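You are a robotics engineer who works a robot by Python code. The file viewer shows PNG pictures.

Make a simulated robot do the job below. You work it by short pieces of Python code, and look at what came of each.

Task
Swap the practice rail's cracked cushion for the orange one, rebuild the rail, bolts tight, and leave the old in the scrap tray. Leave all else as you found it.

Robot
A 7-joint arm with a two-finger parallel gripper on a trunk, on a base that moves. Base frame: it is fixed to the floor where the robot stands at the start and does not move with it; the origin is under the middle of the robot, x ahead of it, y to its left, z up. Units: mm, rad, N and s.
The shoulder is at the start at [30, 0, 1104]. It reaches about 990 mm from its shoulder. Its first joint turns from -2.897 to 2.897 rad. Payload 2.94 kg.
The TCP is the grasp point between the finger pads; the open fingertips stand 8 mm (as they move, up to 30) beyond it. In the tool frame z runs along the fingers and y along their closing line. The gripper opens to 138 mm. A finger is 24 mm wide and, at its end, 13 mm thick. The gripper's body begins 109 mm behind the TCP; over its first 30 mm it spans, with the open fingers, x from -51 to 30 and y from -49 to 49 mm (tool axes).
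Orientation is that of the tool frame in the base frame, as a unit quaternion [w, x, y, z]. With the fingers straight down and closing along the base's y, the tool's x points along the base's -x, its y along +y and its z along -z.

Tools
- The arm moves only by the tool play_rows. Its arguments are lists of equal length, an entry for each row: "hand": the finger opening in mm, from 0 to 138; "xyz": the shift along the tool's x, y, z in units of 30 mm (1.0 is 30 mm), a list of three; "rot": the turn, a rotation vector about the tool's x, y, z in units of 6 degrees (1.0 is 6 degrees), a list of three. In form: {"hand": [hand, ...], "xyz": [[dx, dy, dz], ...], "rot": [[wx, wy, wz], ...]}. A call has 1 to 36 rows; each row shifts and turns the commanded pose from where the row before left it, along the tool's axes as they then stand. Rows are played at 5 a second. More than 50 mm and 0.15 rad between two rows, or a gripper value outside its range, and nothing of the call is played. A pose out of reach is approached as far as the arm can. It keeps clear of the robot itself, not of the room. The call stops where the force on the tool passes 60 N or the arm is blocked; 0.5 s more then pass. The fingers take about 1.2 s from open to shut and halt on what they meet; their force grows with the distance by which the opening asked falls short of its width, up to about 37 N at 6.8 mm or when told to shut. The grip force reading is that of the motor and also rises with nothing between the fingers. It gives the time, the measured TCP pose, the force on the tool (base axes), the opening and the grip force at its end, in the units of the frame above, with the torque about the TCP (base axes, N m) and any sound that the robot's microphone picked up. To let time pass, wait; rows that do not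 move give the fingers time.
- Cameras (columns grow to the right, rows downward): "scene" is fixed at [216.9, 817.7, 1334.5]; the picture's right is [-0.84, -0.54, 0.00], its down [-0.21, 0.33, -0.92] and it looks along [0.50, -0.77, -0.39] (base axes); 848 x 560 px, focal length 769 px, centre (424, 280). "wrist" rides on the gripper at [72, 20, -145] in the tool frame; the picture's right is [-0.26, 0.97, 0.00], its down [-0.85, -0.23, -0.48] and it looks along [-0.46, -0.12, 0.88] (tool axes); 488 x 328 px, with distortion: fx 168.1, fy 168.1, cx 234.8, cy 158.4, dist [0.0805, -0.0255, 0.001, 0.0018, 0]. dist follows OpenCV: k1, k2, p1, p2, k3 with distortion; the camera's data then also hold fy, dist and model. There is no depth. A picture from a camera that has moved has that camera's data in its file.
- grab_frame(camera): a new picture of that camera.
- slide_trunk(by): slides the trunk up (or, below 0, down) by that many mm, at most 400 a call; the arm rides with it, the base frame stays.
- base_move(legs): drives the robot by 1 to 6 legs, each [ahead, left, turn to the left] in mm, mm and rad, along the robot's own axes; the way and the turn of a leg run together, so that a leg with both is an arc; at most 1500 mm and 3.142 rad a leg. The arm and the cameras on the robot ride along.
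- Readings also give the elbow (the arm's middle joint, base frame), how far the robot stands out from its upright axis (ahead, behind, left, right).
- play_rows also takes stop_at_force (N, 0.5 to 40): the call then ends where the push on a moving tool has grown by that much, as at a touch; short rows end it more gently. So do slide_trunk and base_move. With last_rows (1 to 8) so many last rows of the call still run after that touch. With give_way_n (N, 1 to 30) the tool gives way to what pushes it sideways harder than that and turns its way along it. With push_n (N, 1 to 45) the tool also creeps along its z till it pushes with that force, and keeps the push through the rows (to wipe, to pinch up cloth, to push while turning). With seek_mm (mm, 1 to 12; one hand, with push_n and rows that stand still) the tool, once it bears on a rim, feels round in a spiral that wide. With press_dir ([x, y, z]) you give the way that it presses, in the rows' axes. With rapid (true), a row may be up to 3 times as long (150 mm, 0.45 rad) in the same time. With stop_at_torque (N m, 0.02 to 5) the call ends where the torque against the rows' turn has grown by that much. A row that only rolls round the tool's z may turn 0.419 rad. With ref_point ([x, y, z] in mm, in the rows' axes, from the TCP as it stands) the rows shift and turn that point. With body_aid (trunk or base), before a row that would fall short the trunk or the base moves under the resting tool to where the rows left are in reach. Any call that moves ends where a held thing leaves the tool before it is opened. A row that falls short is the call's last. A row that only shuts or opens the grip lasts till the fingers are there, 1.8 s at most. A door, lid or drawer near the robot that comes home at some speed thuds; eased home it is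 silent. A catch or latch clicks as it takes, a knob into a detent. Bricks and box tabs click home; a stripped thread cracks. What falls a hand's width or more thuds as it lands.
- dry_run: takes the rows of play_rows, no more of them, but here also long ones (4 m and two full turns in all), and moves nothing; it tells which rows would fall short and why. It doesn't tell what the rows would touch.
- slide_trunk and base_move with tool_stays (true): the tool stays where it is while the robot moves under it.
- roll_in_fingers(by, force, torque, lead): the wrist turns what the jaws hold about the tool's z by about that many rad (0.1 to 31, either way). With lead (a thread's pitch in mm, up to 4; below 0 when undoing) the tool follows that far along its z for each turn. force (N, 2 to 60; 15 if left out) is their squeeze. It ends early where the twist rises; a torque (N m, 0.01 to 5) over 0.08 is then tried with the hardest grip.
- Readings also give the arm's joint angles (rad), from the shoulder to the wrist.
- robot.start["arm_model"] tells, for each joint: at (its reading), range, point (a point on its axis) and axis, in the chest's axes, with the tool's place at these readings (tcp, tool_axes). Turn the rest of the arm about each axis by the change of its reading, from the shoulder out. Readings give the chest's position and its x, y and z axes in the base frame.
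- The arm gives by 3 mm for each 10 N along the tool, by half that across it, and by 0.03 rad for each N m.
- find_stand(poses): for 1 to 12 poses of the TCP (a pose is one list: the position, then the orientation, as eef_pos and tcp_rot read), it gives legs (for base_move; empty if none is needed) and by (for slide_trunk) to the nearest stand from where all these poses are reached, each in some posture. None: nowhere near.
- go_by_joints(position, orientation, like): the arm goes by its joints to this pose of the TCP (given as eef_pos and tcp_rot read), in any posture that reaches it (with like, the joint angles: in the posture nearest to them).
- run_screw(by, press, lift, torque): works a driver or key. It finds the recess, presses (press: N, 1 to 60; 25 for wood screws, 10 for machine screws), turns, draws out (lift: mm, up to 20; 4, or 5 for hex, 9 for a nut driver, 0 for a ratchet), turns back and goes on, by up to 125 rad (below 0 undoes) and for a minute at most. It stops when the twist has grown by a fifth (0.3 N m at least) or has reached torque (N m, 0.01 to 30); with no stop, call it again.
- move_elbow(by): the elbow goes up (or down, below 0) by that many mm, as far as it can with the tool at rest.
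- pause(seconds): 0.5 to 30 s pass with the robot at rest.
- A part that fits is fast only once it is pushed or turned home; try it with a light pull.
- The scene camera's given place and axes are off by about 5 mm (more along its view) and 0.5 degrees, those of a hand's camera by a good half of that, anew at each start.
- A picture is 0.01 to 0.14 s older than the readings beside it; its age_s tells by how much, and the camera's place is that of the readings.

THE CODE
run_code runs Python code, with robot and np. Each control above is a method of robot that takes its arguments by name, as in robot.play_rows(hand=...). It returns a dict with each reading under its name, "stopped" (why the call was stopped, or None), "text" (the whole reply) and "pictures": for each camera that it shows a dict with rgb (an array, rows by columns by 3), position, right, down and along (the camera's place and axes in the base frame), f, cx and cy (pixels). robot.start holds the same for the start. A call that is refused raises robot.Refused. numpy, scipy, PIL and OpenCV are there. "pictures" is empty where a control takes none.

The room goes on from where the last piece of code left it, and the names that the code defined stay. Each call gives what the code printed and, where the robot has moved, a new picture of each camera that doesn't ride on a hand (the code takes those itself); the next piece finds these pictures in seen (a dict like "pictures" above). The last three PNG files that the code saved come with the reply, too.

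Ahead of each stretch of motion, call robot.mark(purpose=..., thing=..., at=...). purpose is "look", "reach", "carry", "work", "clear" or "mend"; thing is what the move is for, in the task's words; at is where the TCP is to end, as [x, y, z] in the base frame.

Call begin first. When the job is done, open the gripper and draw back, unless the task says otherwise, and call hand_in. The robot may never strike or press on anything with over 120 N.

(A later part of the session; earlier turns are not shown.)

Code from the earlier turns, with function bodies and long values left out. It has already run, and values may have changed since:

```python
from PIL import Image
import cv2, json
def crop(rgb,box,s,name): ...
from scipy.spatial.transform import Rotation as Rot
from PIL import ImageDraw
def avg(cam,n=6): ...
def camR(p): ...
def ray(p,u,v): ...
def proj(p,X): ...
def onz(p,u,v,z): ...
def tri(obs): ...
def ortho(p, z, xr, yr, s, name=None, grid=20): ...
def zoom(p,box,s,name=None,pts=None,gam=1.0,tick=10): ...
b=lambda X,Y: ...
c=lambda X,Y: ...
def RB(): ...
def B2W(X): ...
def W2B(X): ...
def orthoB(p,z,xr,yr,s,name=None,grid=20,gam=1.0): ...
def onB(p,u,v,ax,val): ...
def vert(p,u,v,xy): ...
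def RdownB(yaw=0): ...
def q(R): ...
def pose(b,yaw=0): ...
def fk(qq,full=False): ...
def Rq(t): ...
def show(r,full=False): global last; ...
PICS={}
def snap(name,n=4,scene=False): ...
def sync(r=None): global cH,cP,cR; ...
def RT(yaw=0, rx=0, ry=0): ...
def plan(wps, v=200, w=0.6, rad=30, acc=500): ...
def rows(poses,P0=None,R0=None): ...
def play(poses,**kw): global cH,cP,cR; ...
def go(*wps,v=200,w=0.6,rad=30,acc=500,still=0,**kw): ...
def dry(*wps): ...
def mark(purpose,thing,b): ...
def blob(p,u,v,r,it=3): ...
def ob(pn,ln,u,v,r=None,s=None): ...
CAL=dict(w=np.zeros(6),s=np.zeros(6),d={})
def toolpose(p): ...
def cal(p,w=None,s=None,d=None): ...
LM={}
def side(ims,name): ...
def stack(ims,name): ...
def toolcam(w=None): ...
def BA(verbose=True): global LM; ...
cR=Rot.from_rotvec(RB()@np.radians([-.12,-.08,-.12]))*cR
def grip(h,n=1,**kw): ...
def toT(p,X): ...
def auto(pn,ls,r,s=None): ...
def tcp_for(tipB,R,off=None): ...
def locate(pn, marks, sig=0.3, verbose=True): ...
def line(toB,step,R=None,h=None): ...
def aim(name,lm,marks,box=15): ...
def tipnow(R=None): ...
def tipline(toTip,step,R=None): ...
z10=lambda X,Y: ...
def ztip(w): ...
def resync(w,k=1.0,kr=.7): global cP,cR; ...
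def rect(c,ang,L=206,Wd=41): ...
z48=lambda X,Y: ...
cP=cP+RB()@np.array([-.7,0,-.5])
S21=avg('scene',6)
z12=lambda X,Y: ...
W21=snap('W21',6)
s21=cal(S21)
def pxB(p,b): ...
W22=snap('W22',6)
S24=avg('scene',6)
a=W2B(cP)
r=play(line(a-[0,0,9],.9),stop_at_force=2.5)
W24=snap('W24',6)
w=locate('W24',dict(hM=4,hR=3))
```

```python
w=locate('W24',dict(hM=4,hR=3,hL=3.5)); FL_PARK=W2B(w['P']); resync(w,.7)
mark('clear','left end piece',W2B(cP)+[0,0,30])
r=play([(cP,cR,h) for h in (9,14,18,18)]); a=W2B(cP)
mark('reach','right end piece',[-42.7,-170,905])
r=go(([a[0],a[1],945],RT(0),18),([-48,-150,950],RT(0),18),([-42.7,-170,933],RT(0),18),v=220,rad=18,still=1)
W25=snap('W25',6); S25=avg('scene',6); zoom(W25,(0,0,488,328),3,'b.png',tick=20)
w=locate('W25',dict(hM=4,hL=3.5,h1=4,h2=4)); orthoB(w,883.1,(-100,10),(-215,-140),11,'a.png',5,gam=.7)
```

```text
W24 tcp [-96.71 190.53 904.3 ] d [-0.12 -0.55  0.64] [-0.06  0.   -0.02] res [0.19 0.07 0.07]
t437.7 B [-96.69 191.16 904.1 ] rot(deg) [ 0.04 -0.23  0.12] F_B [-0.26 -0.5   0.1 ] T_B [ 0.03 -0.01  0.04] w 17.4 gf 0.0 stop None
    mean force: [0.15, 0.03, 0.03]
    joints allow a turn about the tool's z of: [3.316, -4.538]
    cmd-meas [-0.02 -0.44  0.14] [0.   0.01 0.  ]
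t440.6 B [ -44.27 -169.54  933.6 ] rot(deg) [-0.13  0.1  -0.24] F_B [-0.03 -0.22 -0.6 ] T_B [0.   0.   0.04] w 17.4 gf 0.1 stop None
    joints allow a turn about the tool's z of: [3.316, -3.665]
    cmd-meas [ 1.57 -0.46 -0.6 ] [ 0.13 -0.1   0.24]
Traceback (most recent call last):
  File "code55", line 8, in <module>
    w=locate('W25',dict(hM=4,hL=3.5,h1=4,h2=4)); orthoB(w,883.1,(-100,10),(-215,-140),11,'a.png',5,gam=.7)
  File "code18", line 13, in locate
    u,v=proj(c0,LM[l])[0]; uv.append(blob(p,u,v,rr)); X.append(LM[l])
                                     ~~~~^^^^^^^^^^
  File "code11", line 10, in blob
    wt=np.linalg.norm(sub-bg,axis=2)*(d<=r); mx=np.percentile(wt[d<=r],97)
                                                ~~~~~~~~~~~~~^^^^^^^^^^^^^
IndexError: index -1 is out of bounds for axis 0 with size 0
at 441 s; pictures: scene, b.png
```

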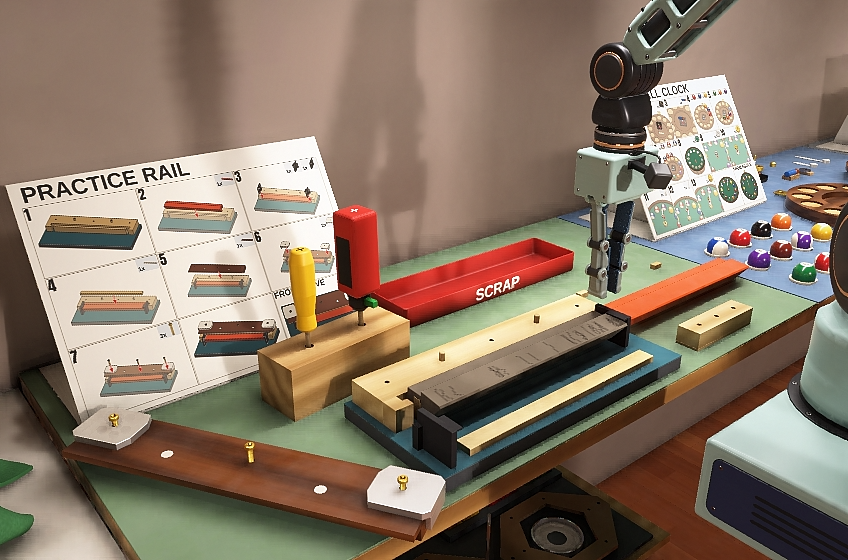

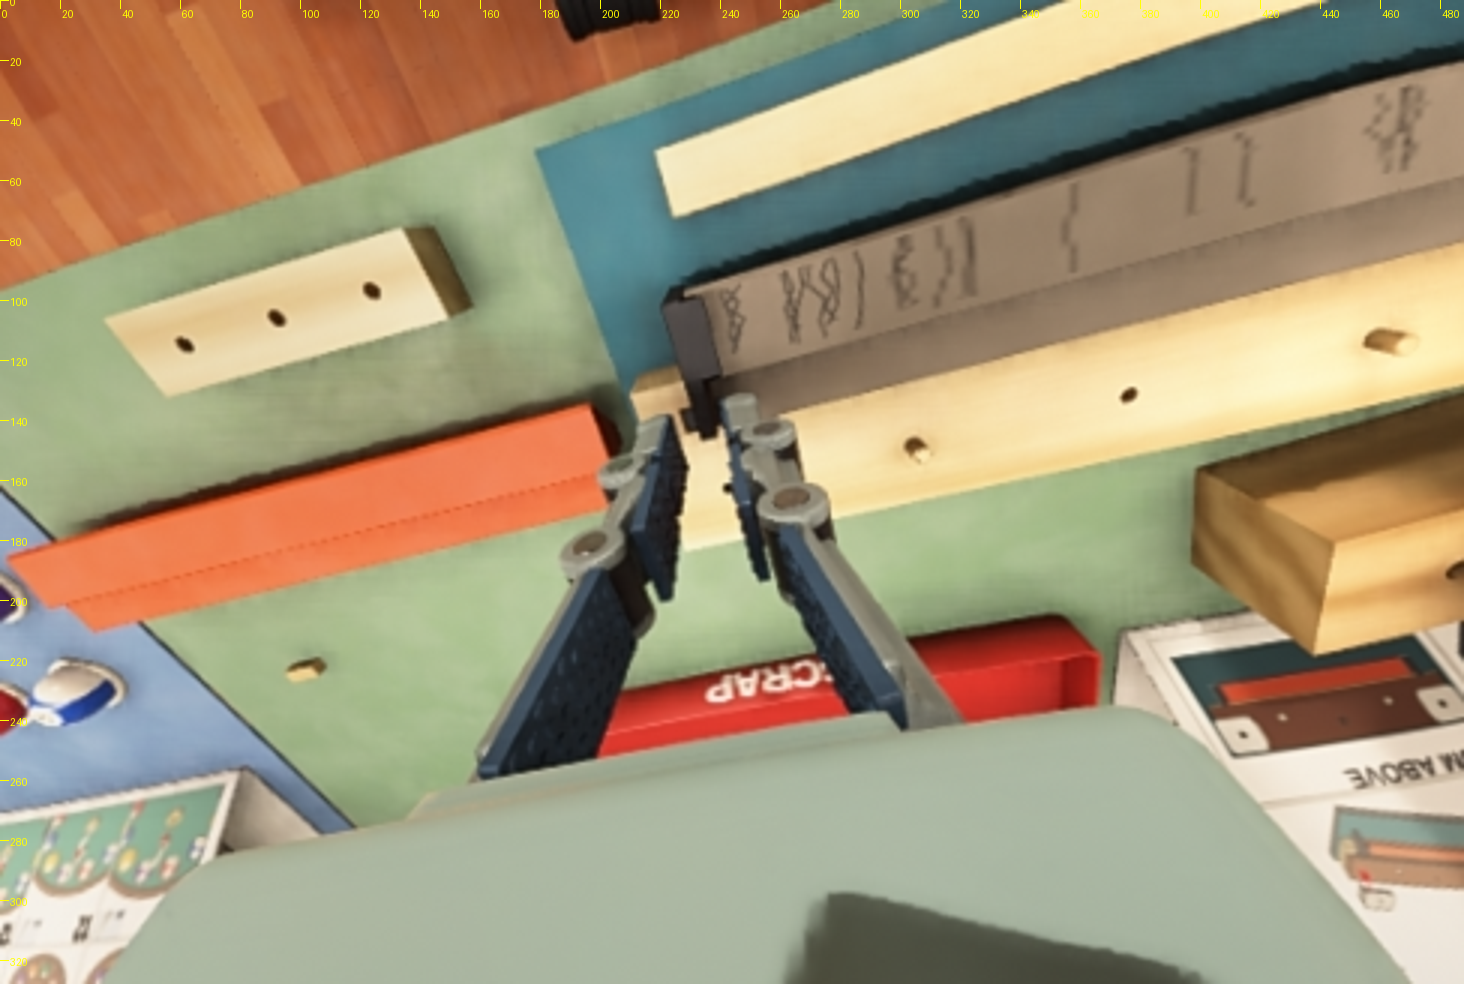

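```python
_locate=locate
def locate(pn,marks,**kw):
    p=PICS[pn]; p['name']=pn; c0=cal(p); ok={}
    for l,rr in marks.items():
        u,v=proj(c0,LM[l])[0]
        if rr+2<u<486-rr and rr+2<v<326-rr: ok[l]=rr
    if not ok: print(pn,'no marks; tcp',W2B(c0['P'])); return c0
    return _locate(pn,ok,**kw)
ob('W25','hM',376.3,131.7,4.8);ob('W25','h1',124,97,5);ob('W25','h2',92.3,106,5);ob('W25','h3',61.7,114.7,5);ob('W25','pFR',178.3,49.7);ob('W25','sFR',445,181);ob('W25','sBR',438,218.7)
ob('W24','hL',238,206.7,3.5);ob('W24','hM',128.5,230,4);ob('W24','hR',30,251,3.5,.35);ob('W24','pFL',238.3,85.7,None,.8)
BA(False); print({k:W2B(LM[k]) for k in('hL','hM','hR','pFR')})
w=cal(W25); print(W2B(w['P'])); orthoB(w,883.1,(-100,10),(-215,-140),11,'a.png',5,gam=.7)
```

```text
wrist [0.79 0.17 1.36] [-0.37 -0.04  0.17] scene [ 2.82 -3.53 -2.17] [-0.13 -0.15  0.11] cost 38.62892605220546 120 fing [11.97  7.88 27.48  0.26]
sd [0.4  0.31 0.88] [0.09 0.06 0.05]
{'hL': array([ -0.07, 169.92, 867.94]), 'hM': array([ -0.37,   0.31, 868.3 ]), 'hR': array([  -0.05, -170.03,  867.97]), 'pFR': array([-151.44, -208.82,  837.81])}
[ -45.01 -169.39  933.24]
at 441 s; pictures: a.png
```

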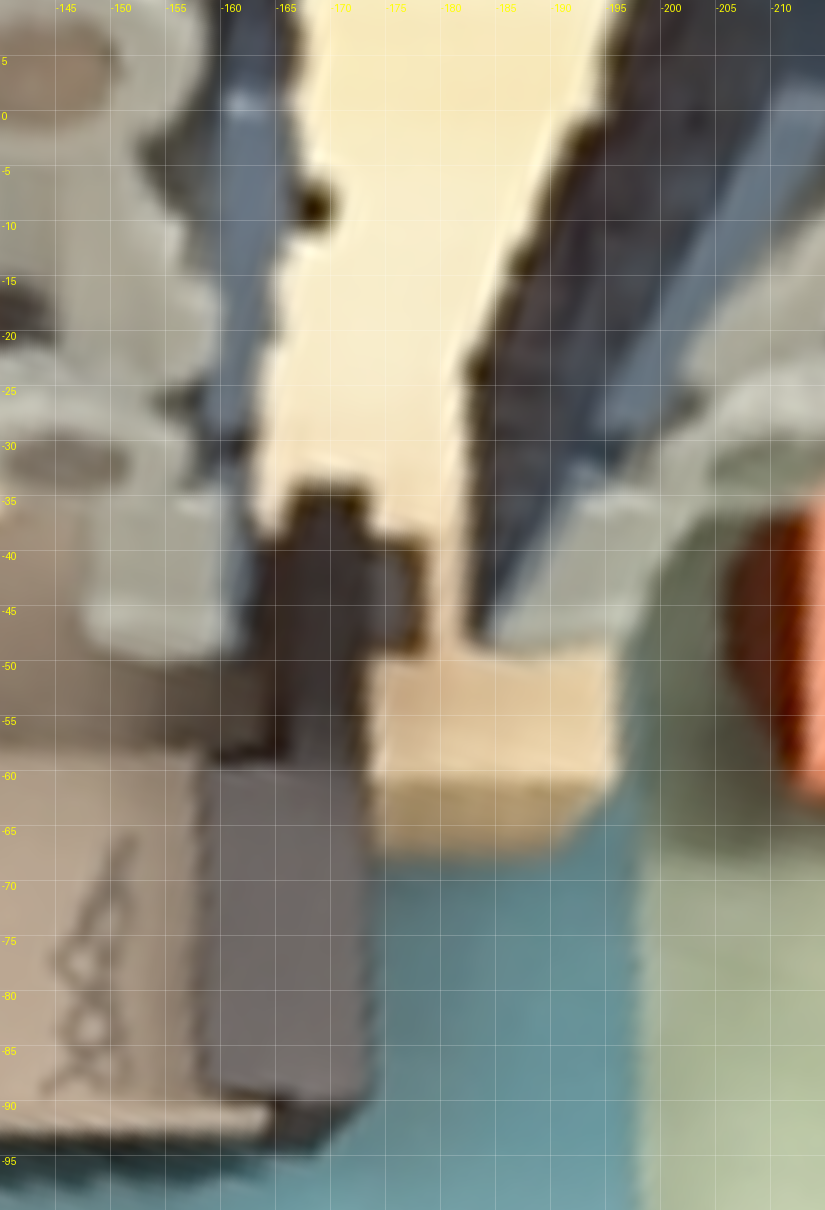

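```python
resync(w)
r=go(([-42.7,-169.9,904.8],RT(0),17),v=60,still=1,stop_at_force=5)
r=grip(0,2)
W26=snap('W26',6); w=locate('W26',dict(hM=4.5,h1=5,h2=5)); FR_TCP=W2B(w['P']); FR_R=Rot.from_matrix(w['R'])
if r['width']>4:
    a=W2B(cP); mark('carry','right end piece to the base board corner',[-97.5,-190,904])
    r=play(line(a+[0,0,10],1.3)+[(B2W(a+[0,0,k]),cR,0) for k in(13,17,22,27,32,37)],stop_at_force=14)
    if not r['stopped'] and r['width']>4:
        W27=snap('W27',4)
        r=go(([-60,-185,946],RT(0)),([-97.5,-190,938],),([-97.5,-190,909],),v=110,rad=15)
        a=W2B(cP); r=play(line(a-[0,0,9],.9),stop_at_force=2.5)
        W28=snap('W28',6); w=locate('W28',dict(hM=4,h1=5,h2=5,h3=5)); FR_PARK=W2B(w['P'])
        zoom(W28,(0,0,488,328),3,'b.png',tick=20)
```

```text
t442.1 B [ -43.99 -169.77  906.8 ] rot(deg) [ 0.17 -0.32  0.  ] F_B [-0.48 -0.15 -0.6 ] T_B [0.02 0.02 0.03] w 17.4 gf 0.1 stop None
    joints allow a turn about the tool's z of: [4.189, -3.665]
    cmd-meas [ 1.29 -0.13 -2.  ] [-0.17  0.32 -0.  ]
t443.1 B [ -44.09 -169.8   906.8 ] rot(deg) [ 0.17 -0.32  0.  ] F_B [-0.57  0.13 -0.6 ] T_B [0.03 0.01 0.03] w 7.9 gf 37.0 stop None
    mean force: [0.1, -0.05, -0.09]
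    joints allow a turn about the tool's z of: [4.189, -3.665]
    cmd-meas [ 1.39 -0.1  -2.  ] [-0.17  0.32 -0.  ]
W26 tcp [ -44.1  -170.13  905.35] d [-0.23 -0.24 -0.86] [-0.01  0.01 -0.02] res [0.15 0.07 0.04]
t446.4 B [ -42.89 -170.57  943.  ] rot(deg) [ 0.04 -0.23  0.  ] F_B [ 0.03 -0.73 -1.1 ] T_B [-0.01  0.01 -0.04] w 7.9 gf 36.8 stop None
    joints allow a turn about the tool's z of: [3.316, -3.665]
    cmd-meas [ 0.19  0.67 -1.2 ] [-0.04  0.23 -0.  ]
t448.0 B [ -98.52 -189.32  909.8 ] rot(deg) [-0.1  -0.13  0.12] F_B [-0.54 -0.6   0.3 ] T_B [-0.02  0.02  0.02] w 7.9 gf 36.8 stop None
    joints allow a turn about the tool's z of: [4.363, -3.665]
    cmd-meas [ 1.02 -0.68 -0.8 ] [ 0.1   0.13 -0.12]
t450.2 B [ -97.58 -190.91  906.  ] rot(deg) [-0.1  -0.13  0.12] F_B [ 0.16 -0.16  0.8 ] T_B [0.01 0.   0.  ] w 7.9 gf 37.1 stop stopped in row 9: the force on the tool changed by as much as was asked; the commanded pose now lies on the row's line, as far along as the tool got
    joints allow a turn about the tool's z of: [4.363, -3.665]
    stopped in row 9: the force on the tool changed by as much as was asked; the commanded pose now lies on the row's line, as far along as the tool got
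W28 tcp [ -97.38 -190.46  905.36] d [-0.14  0.39 -0.29] [ 0.02 -0.01 -0.01] res [0.   0.06 0.15 0.06]
at 450 s; pictures: scene, b.png
```

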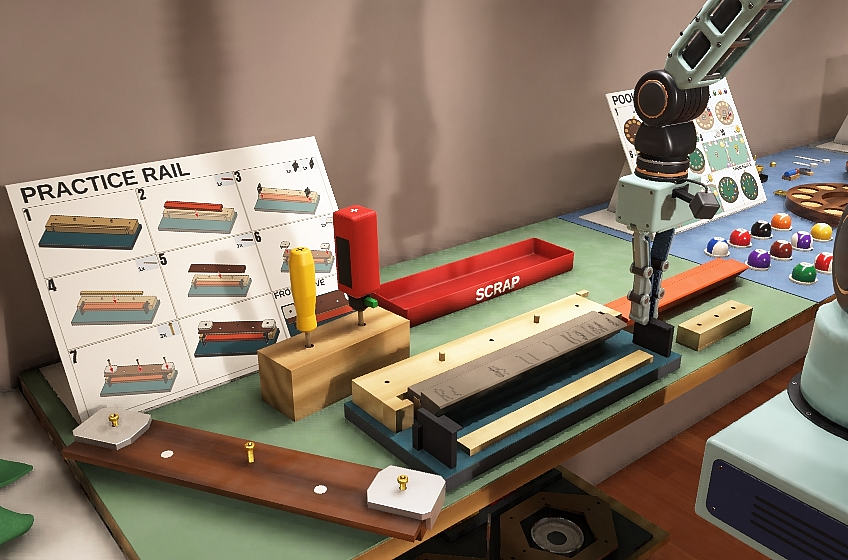

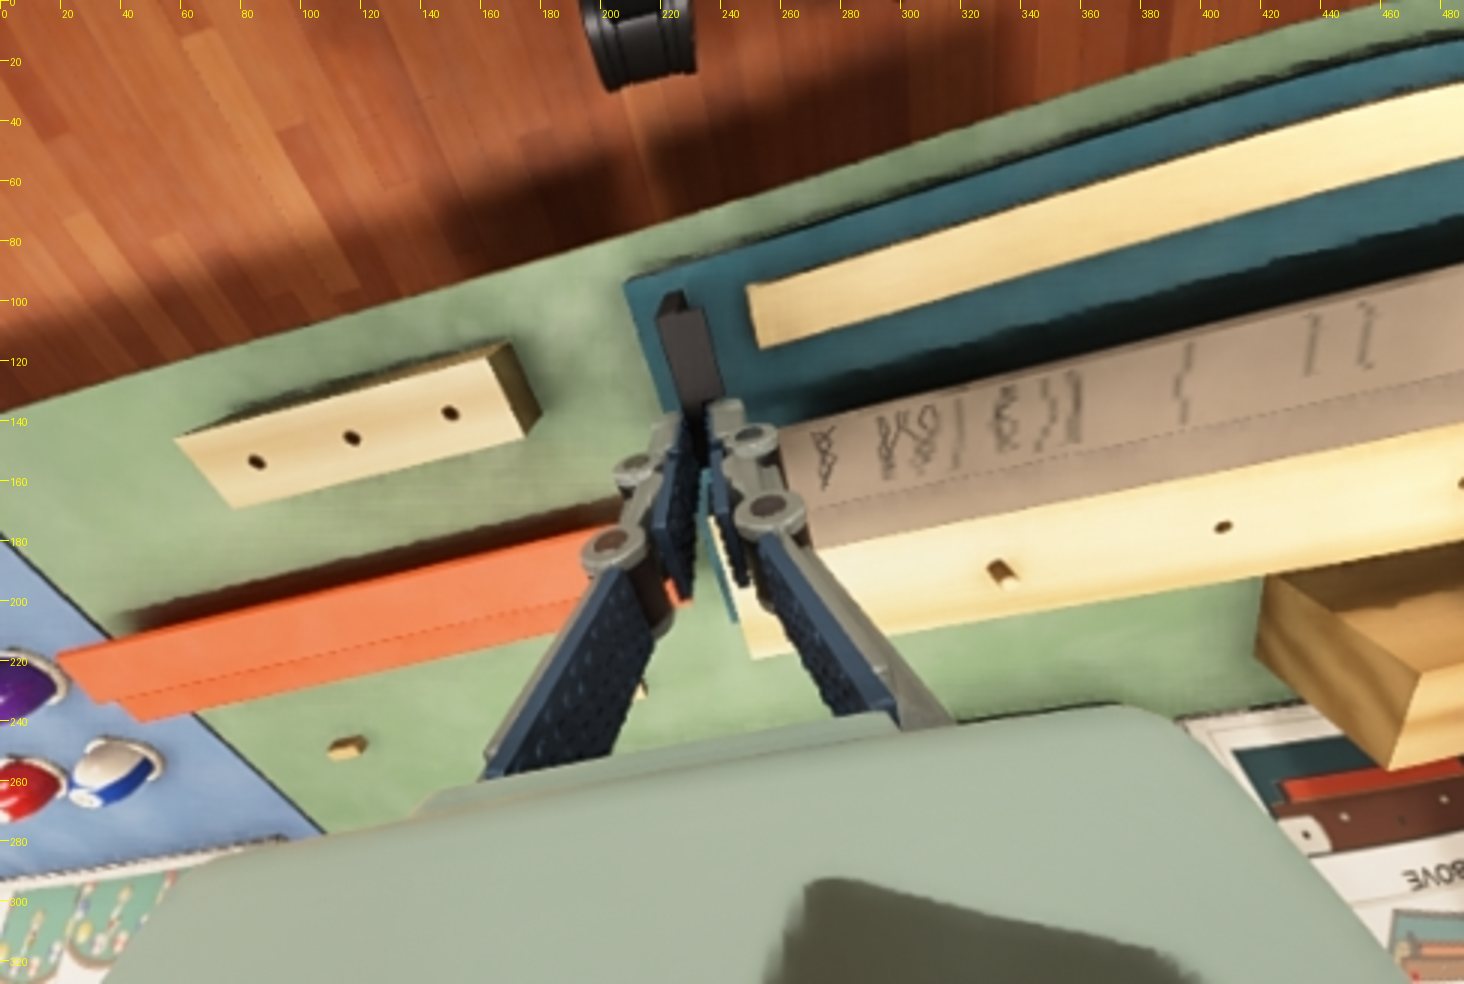

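```python
resync(w,.7)
mark('clear','right end piece',W2B(cP)+[0,0,30])
r=play([(cP,cR,h) for h in (9,14,18,18)]); a=W2B(cP)
mark('reach','cracked cushion',[-62,0,899])
r=go(([a[0],a[1],942],RT(0),18),([-64,-10,950],RT(86),72),([-62.2,0,930],RT(90),72),v=200,w=.72,rad=18,still=1)
W29=snap('W29',6); S29=avg('scene',8); zoom(W29,(0,0,488,328),3,'b.png',tick=20)
w=locate('W29',dict(hM=4,hL=3))
s29=cal(S29)
def secview(p,y,xr,zr,s,name=None,gam=.6,grid=5):
    xs=xr[1]-(np.arange(int((xr[1]-xr[0])*s))+.5)/s; zs=zr[1]-(np.arange(int((zr[1]-zr[0])*s))+.5)/s
    X,Z=np.meshgrid(xs,zs); uv=proj(p,B2W(np.stack([X.ravel(),np.full(X.size,y),Z.ravel()],1))).astype(np.float32)-.5
    rgb=(255*(p['rgb']/255.)**gam).astype(np.uint8)
    im=Image.fromarray(cv2.remap(rgb,uv[:,0].reshape(X.shape),uv[:,1].reshape(X.shape),cv2.INTER_CUBIC)); d=ImageDraw.Draw(im,'RGBA')
    for x in np.arange(np.ceil(xr[0]/grid)*grid,xr[1],grid): c_=(xr[1]-x)*s; d.line([(c_,0),(c_,im.height)],fill=(255,255,255,40)); d.text((c_+1,2),'%d'%x,fill=(255,255,0,255))
    for z in np.arange(np.ceil(zr[0]/grid)*grid,zr[1],grid): r_=(zr[1]-z)*s; d.line([(0,r_),(im.width,r_)],fill=(255,255,255,40)); d.text((2,r_),'%d'%z,fill=(255,255,0,255))
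    if name: im.save(name)
    return im
side([secview(s29,165,(-100,-20),(830,890),10),secview(cal(S24),165,(-100,-20),(830,890),10)],'a.png')
```

```text
t451.6 B [ -98.34 -190.53  906.  ] rot(deg) [-0.1  -0.13  0.12] F_B [ 0.25 -0.13 -0.4 ] T_B [-0.05 -0.01 -0.01] w 17.6 gf 0.1 stop None
    mean force: [0.04, -0.25, 0.04]
    joints allow a turn about the tool's z of: [4.363, -3.665]
    cmd-meas [ 0.9  -0.07 -0.45] [-0.05  0.07 -0.01]
t455.2 B [-61.59   0.39 928.7 ] rot(deg) [ 0.13  0.02 89.88] F_B [ 0.47 -0.16 -0.6 ] T_B [0.   0.02 0.01] w 71.8 gf 0.1 stop None
    joints allow a turn about the tool's z of: [4.538, -2.618]
    cmd-meas [-0.61 -0.39  1.3 ] [-0.07 -0.09  0.12]
W29 tcp [-61.33  -0.4  929.22] d [ 0.91 -0.95  0.37] [ 0.01 -0.02 -0.01] res [0.72 0.39]
at 455 s; pictures: scene, b.png, a.png
```

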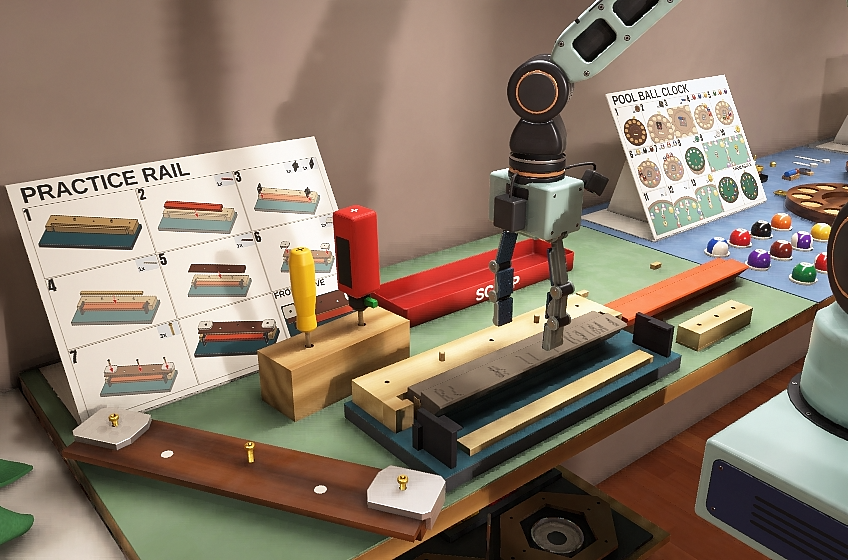

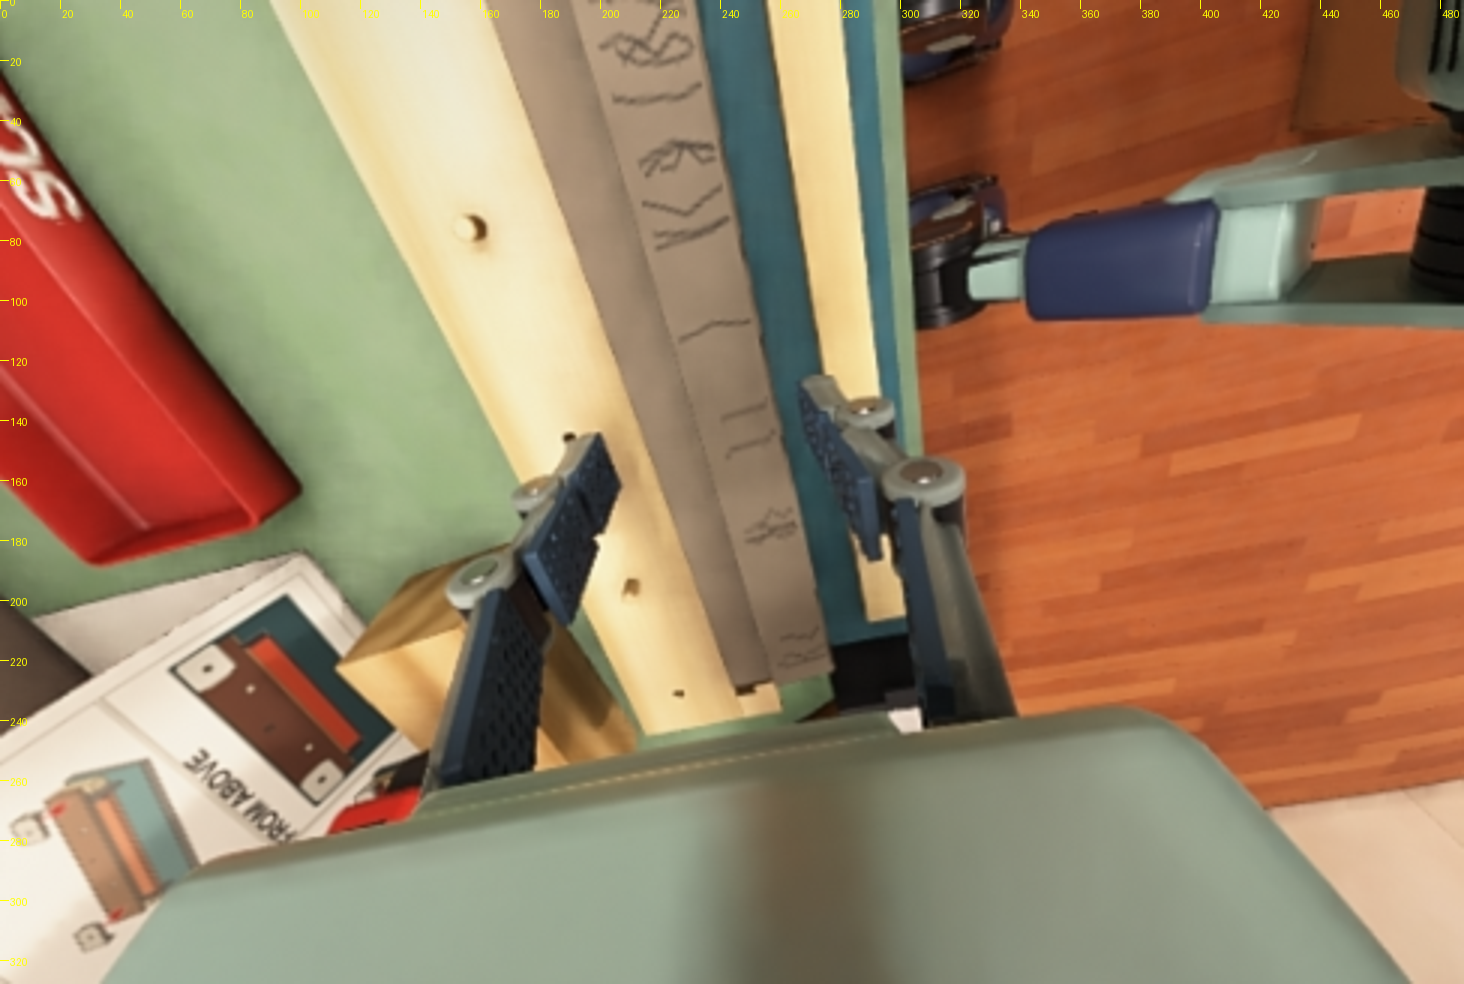

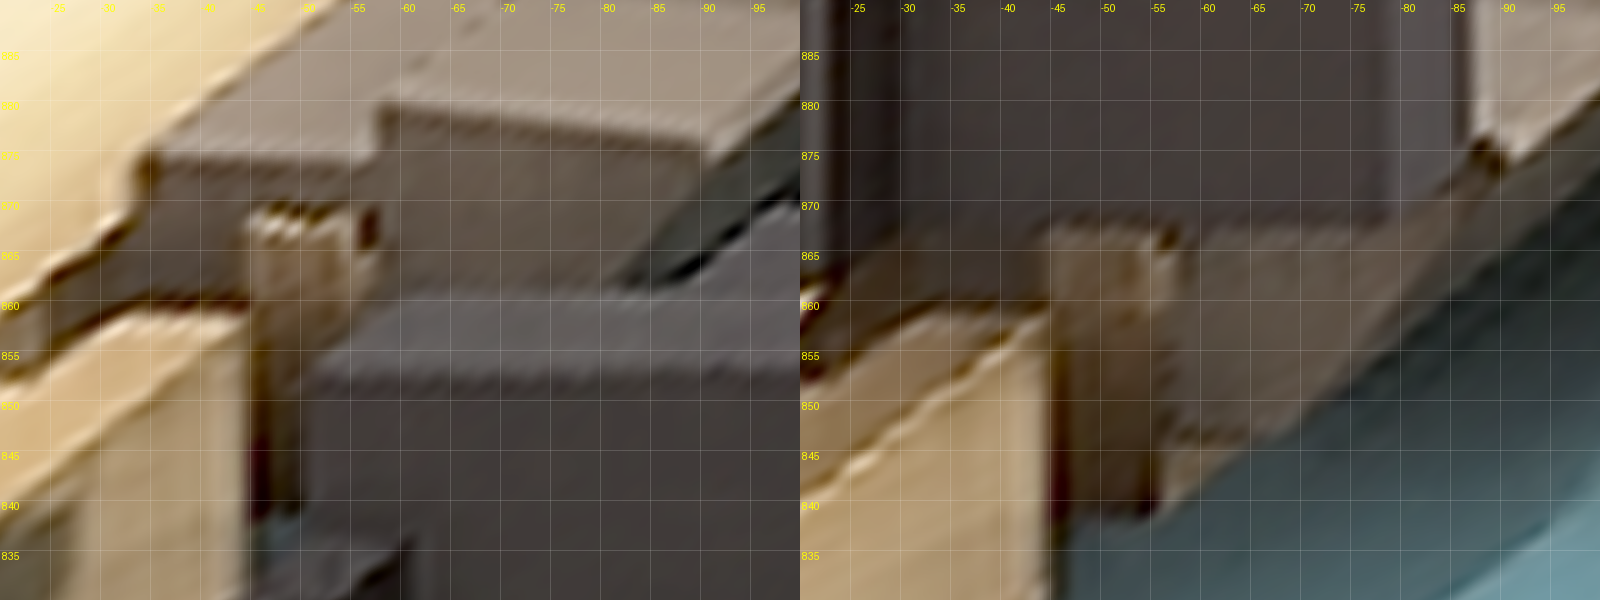

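```python
print(W2B(cal(W29,d=np.zeros(6))['P']))
zoom(S29,(360,230,585,330),7,'a.png',gam=.8)
stack([orthoB(cal(PICS[n]),853,(150,300),(-400,20),3.6,None,10) for n in ('W3','S')],'b.png')
stack([orthoB(cal(PICS[n]),848.5,(-75,15),(-575,-205),4.1,None,10) for n in ('W25','W11','S')],'c.png')
```

```text
[-62.25   0.55 928.86]
at 455 s; pictures: a.png, b.png, c.png
```

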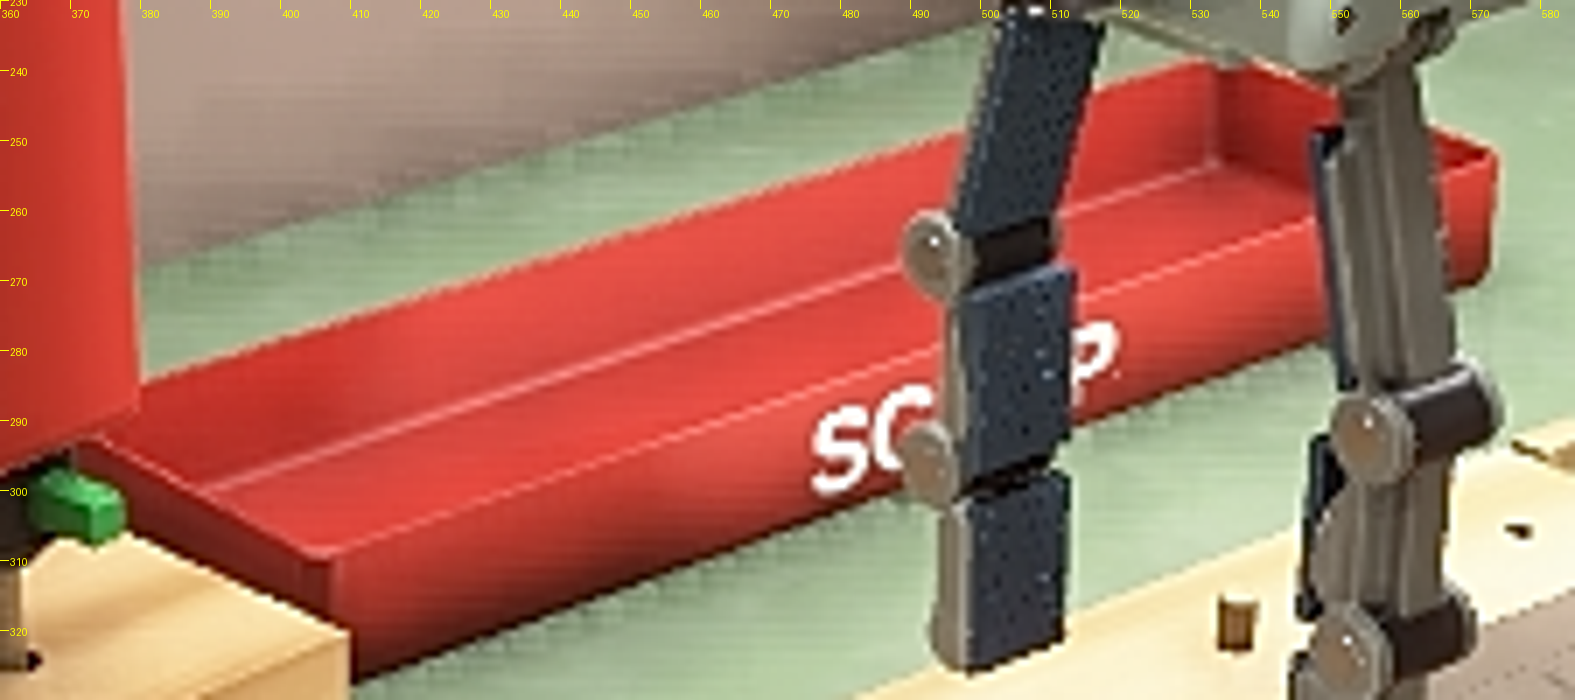

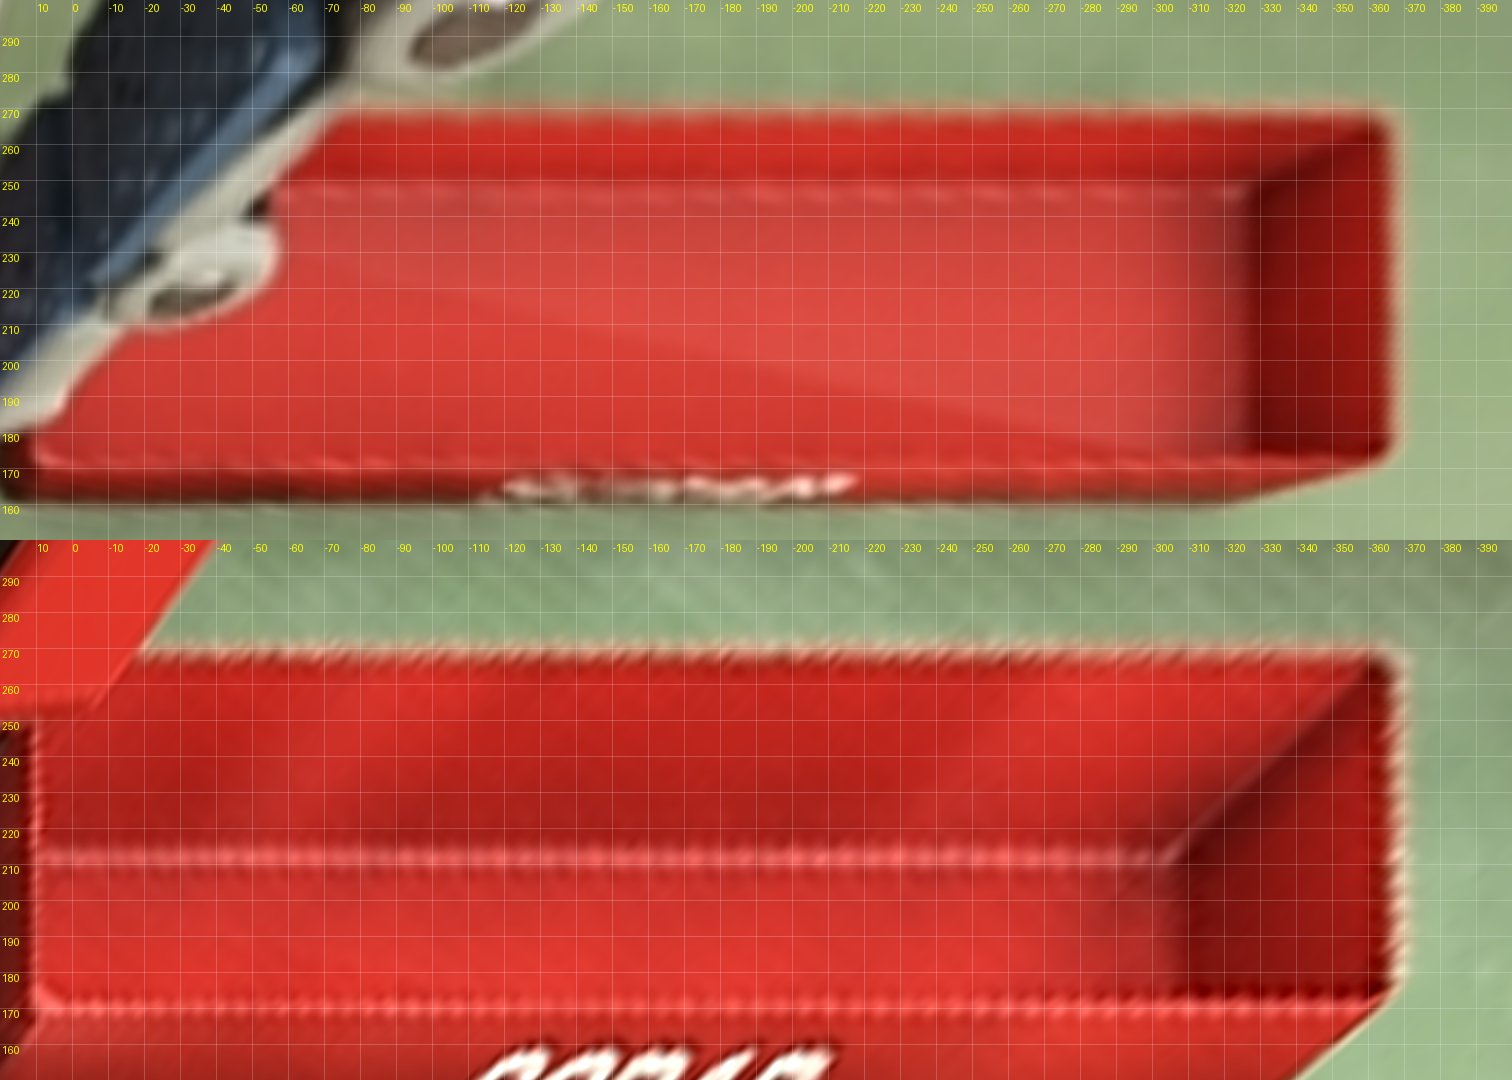

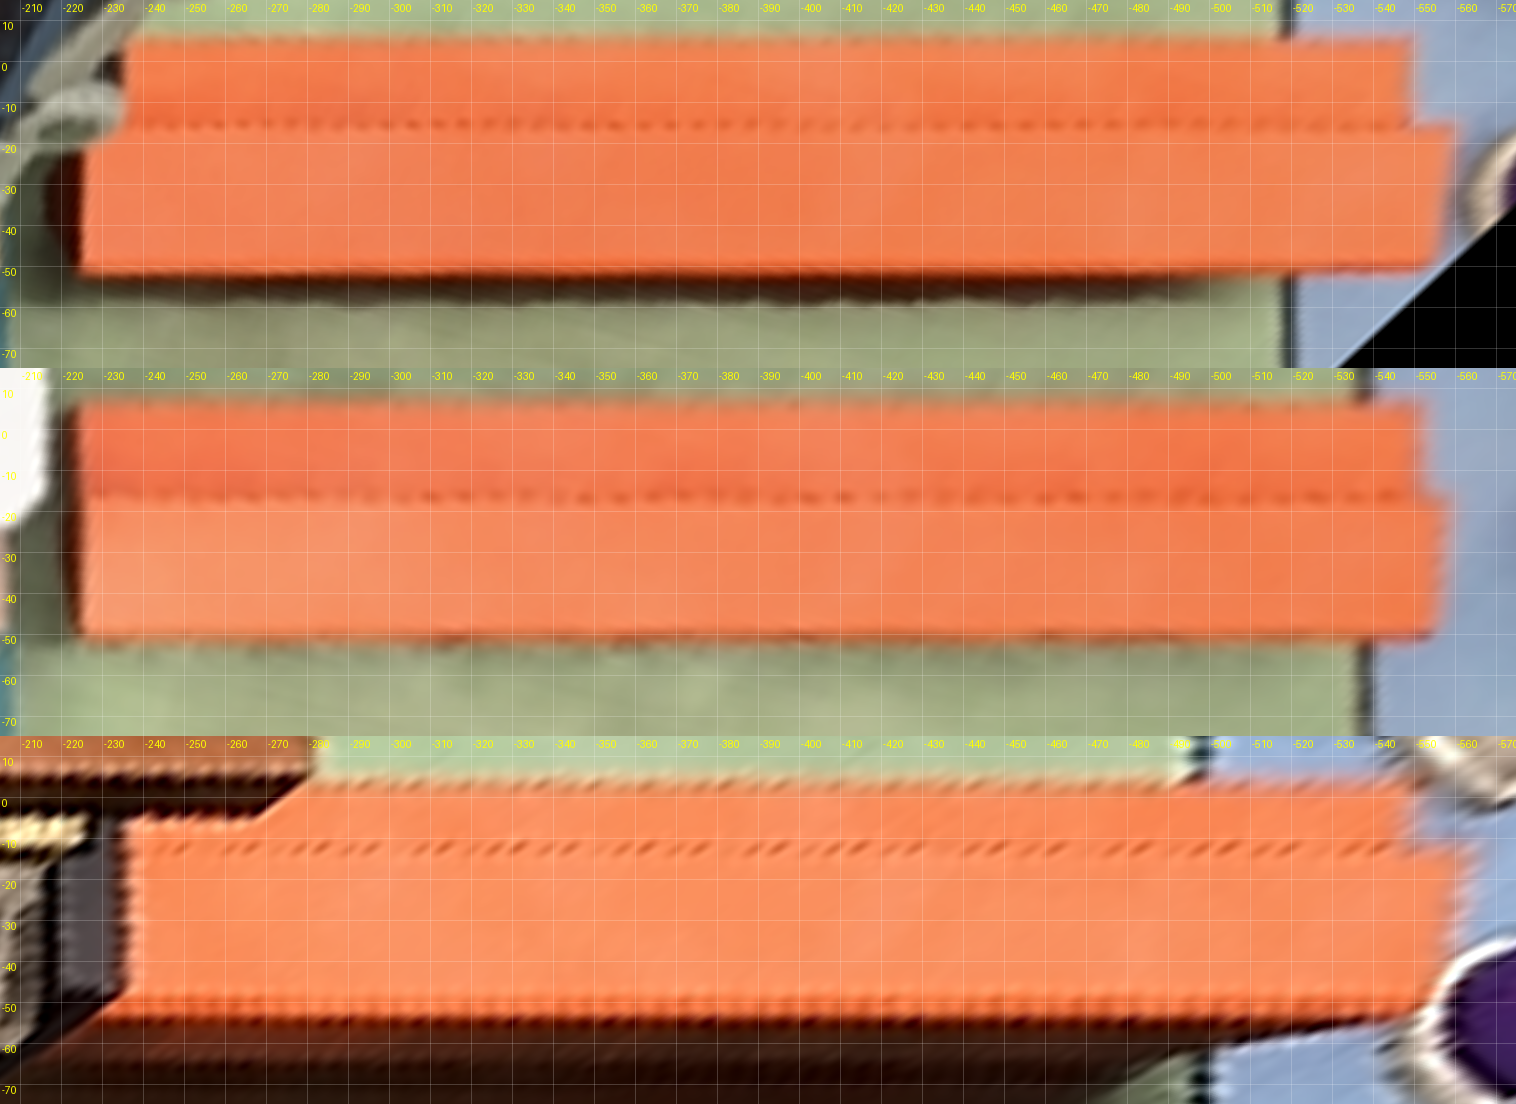

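```python
CAL['d'].pop('W29'); w=cal(W29); resync(w,.7)
r=go(([-62.2,0,899.6],RT(90),68),v=60,still=1,stop_at_force=4)
r=grip(0,2)
W30=snap('W30',6); w=locate('W30',dict(hL=3)); CU_TCP=W2B(w['P']); CU_R=Rot.from_matrix(w['R']); S30=avg('scene',6)
if r['width']>50:
    a=W2B(cP); mark('carry','cracked cushion',a+[0,0,30])
    r=play(line(a+[0,0,10],1.3)+[(B2W(a+[0,0,k]),cR,0) for k in(13,17,22,27,32,37,42)],stop_at_force=20)
S31=avg('scene',6); W31=snap('W31',6)
zoom(S31,(385,270,645,440),5.8,'a.png',gam=.7,tick=20); zoom(W30,(0,0,488,328),3,'b.png',tick=20)
```

```text
t456.7 B [-61.85  -0.74 900.  ] rot(deg) [ 0.25  0.04 89.88] F_B [ 0.31 -0.95 -0.4 ] T_B [0.02 0.02 0.02] w 68.6 gf 0.0 stop None
    joints allow a turn about the tool's z of: [5.411, -2.618]
    cmd-meas [-0.35  0.74 -0.4 ] [-0.13 -0.19  0.12]
t457.7 B [-62.17  -0.74 900.  ] rot(deg) [ 0.36  0.19 89.72] F_B [-1.63  1.78  0.  ] T_B [-0.04  0.06  0.01] w 58.2 gf 35.6 stop None
    mean force: [-0.98, 1.16, 0.32]
    joints allow a turn about the tool's z of: [5.411, -2.618]
    cmd-meas [-0.03  0.74 -0.4 ] [-0.11 -0.35  0.28]
W30 tcp [-62.5   -0.81 899.58] d [-0.19 -0.21 -0.5 ] [-0.02  0.02  0.01] res [0.29]
t461.2 B [-63.08  -0.2  941.4 ] rot(deg) [-0.13 -0.02 89.88] F_B [ 0.16  0.16 -4.  ] T_B [ 0.02  0.06 -0.02] w 58.2 gf 36.1 stop None
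    joints allow a turn about the tool's z of: [4.363, -2.618]
    cmd-meas [0.88 0.2  0.2 ] [0.07 0.09 0.12]
at 461 s; pictures: scene, a.png, b.png
```

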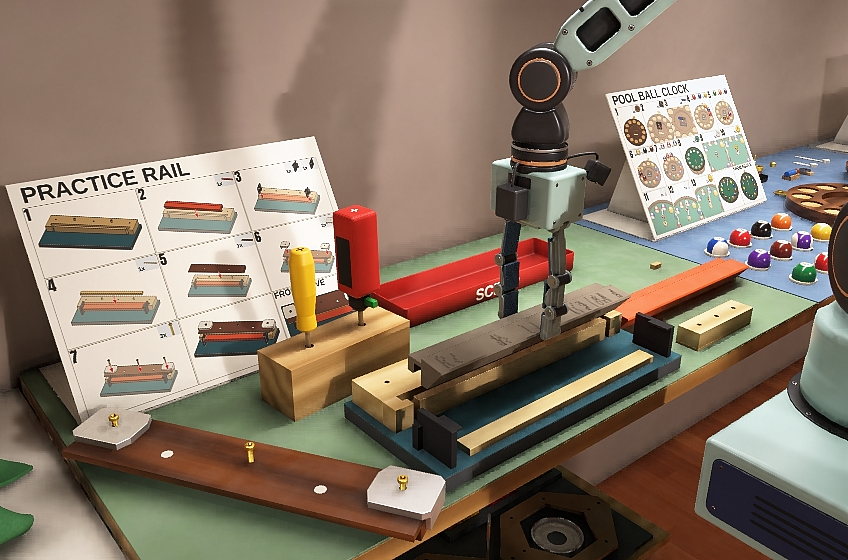

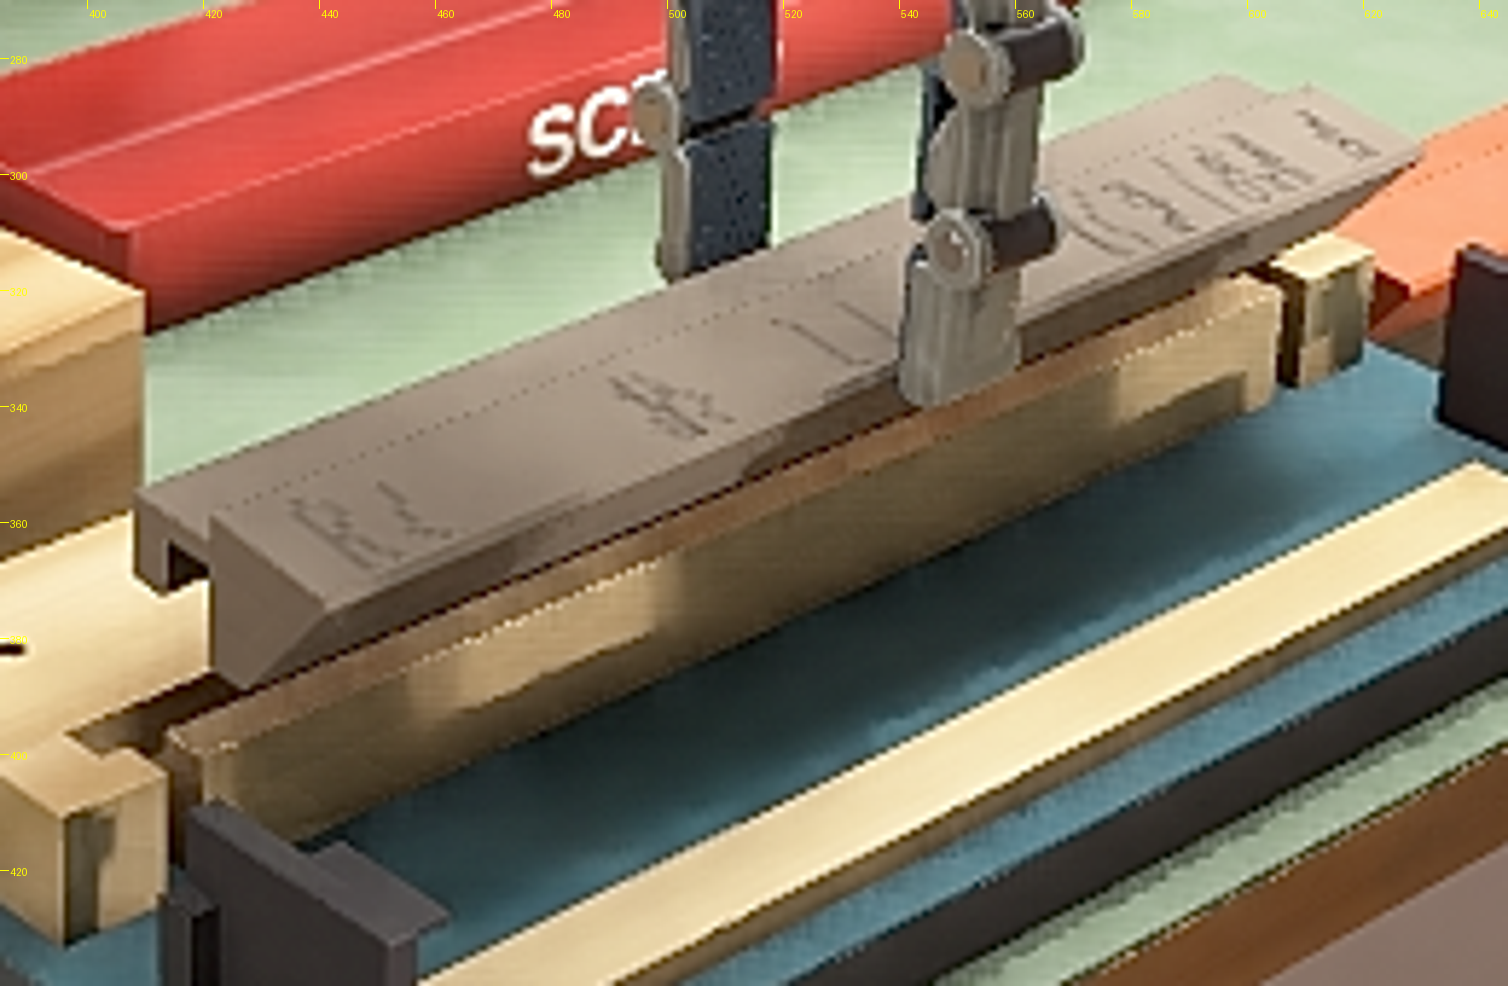

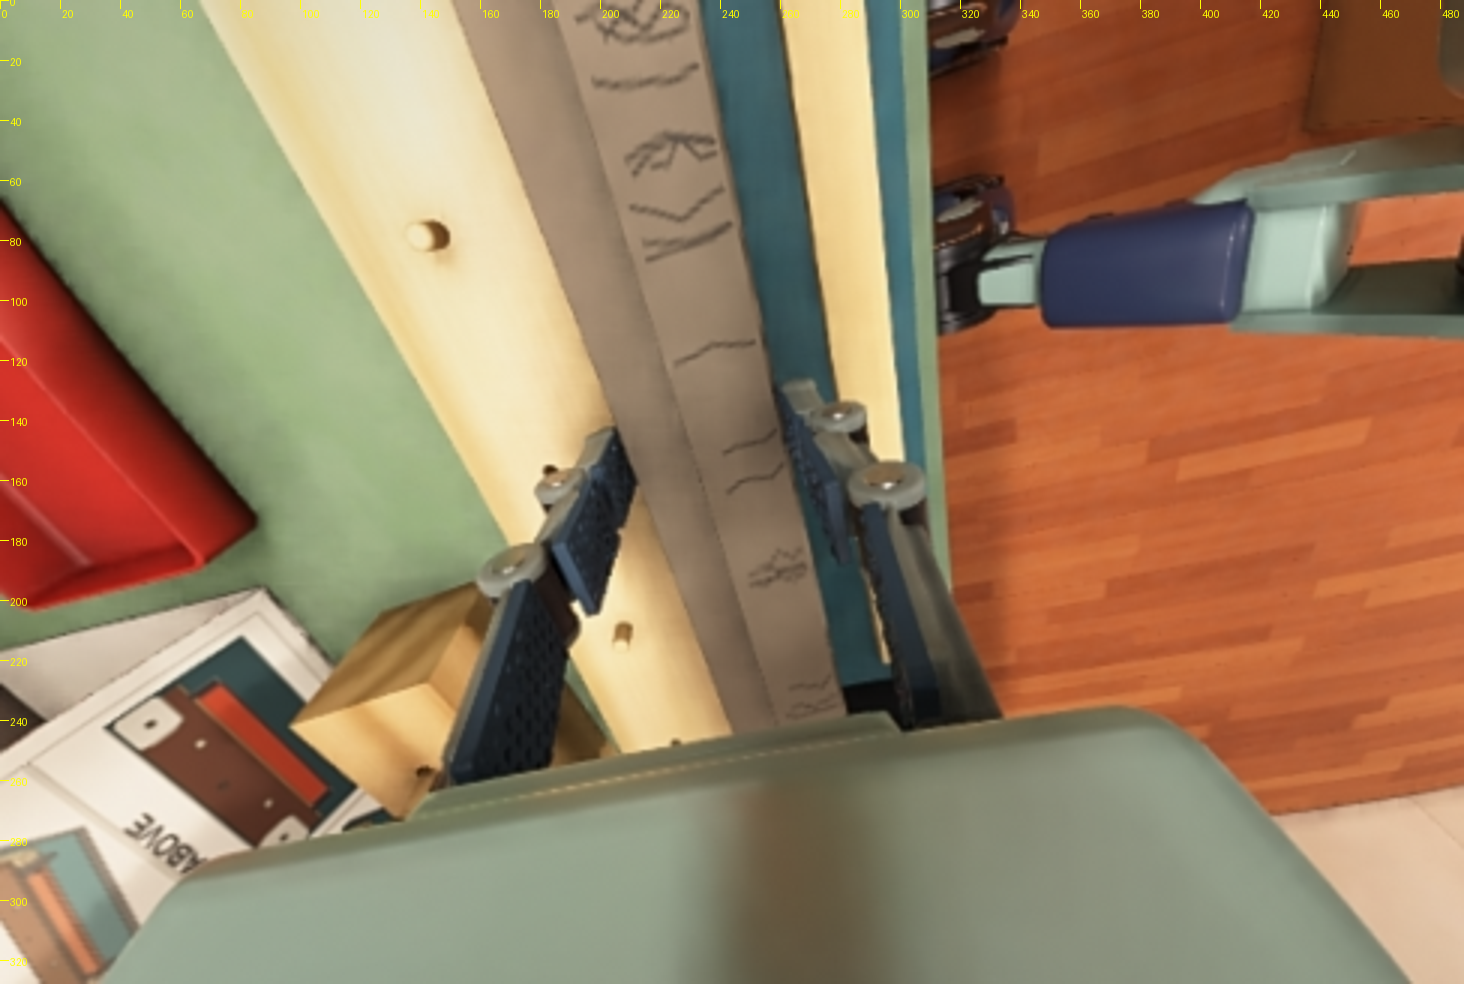

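```python
mark('carry','cracked cushion to the scrap tray',[220,-177.5,874])
r=go(([-55,-25,962],RT(90)),([25,-140,962],),([220,-177.5,950],),([220,-177.5,915],),v=170,rad=35,acc=400,still=1)
W32=snap('W32',6); w=cal(W32); print(W2B(w['P'])); S32=avg('scene',6)
orthoB(w,853,(150,300),(-330,30),4.2,'a.png',10); zoom(W32,(0,0,488,328),3,'b.png',tick=20)
```

```text
t464.7 B [ 218.54 -178.38  914.2 ] rot(deg) [-0.11 -0.15 89.88] F_B [ 0.    0.32 -4.3 ] T_B [-0.05 -0.01  0.  ] w 58.2 gf 36.6 stop None
    joints allow a turn about the tool's z of: [4.887, -1.571]
    cmd-meas [1.46 0.88 0.8 ] [-0.03  0.16  0.12]
[ 219.99 -178.11  913.55]
at 465 s; pictures: scene, a.png, b.png
```

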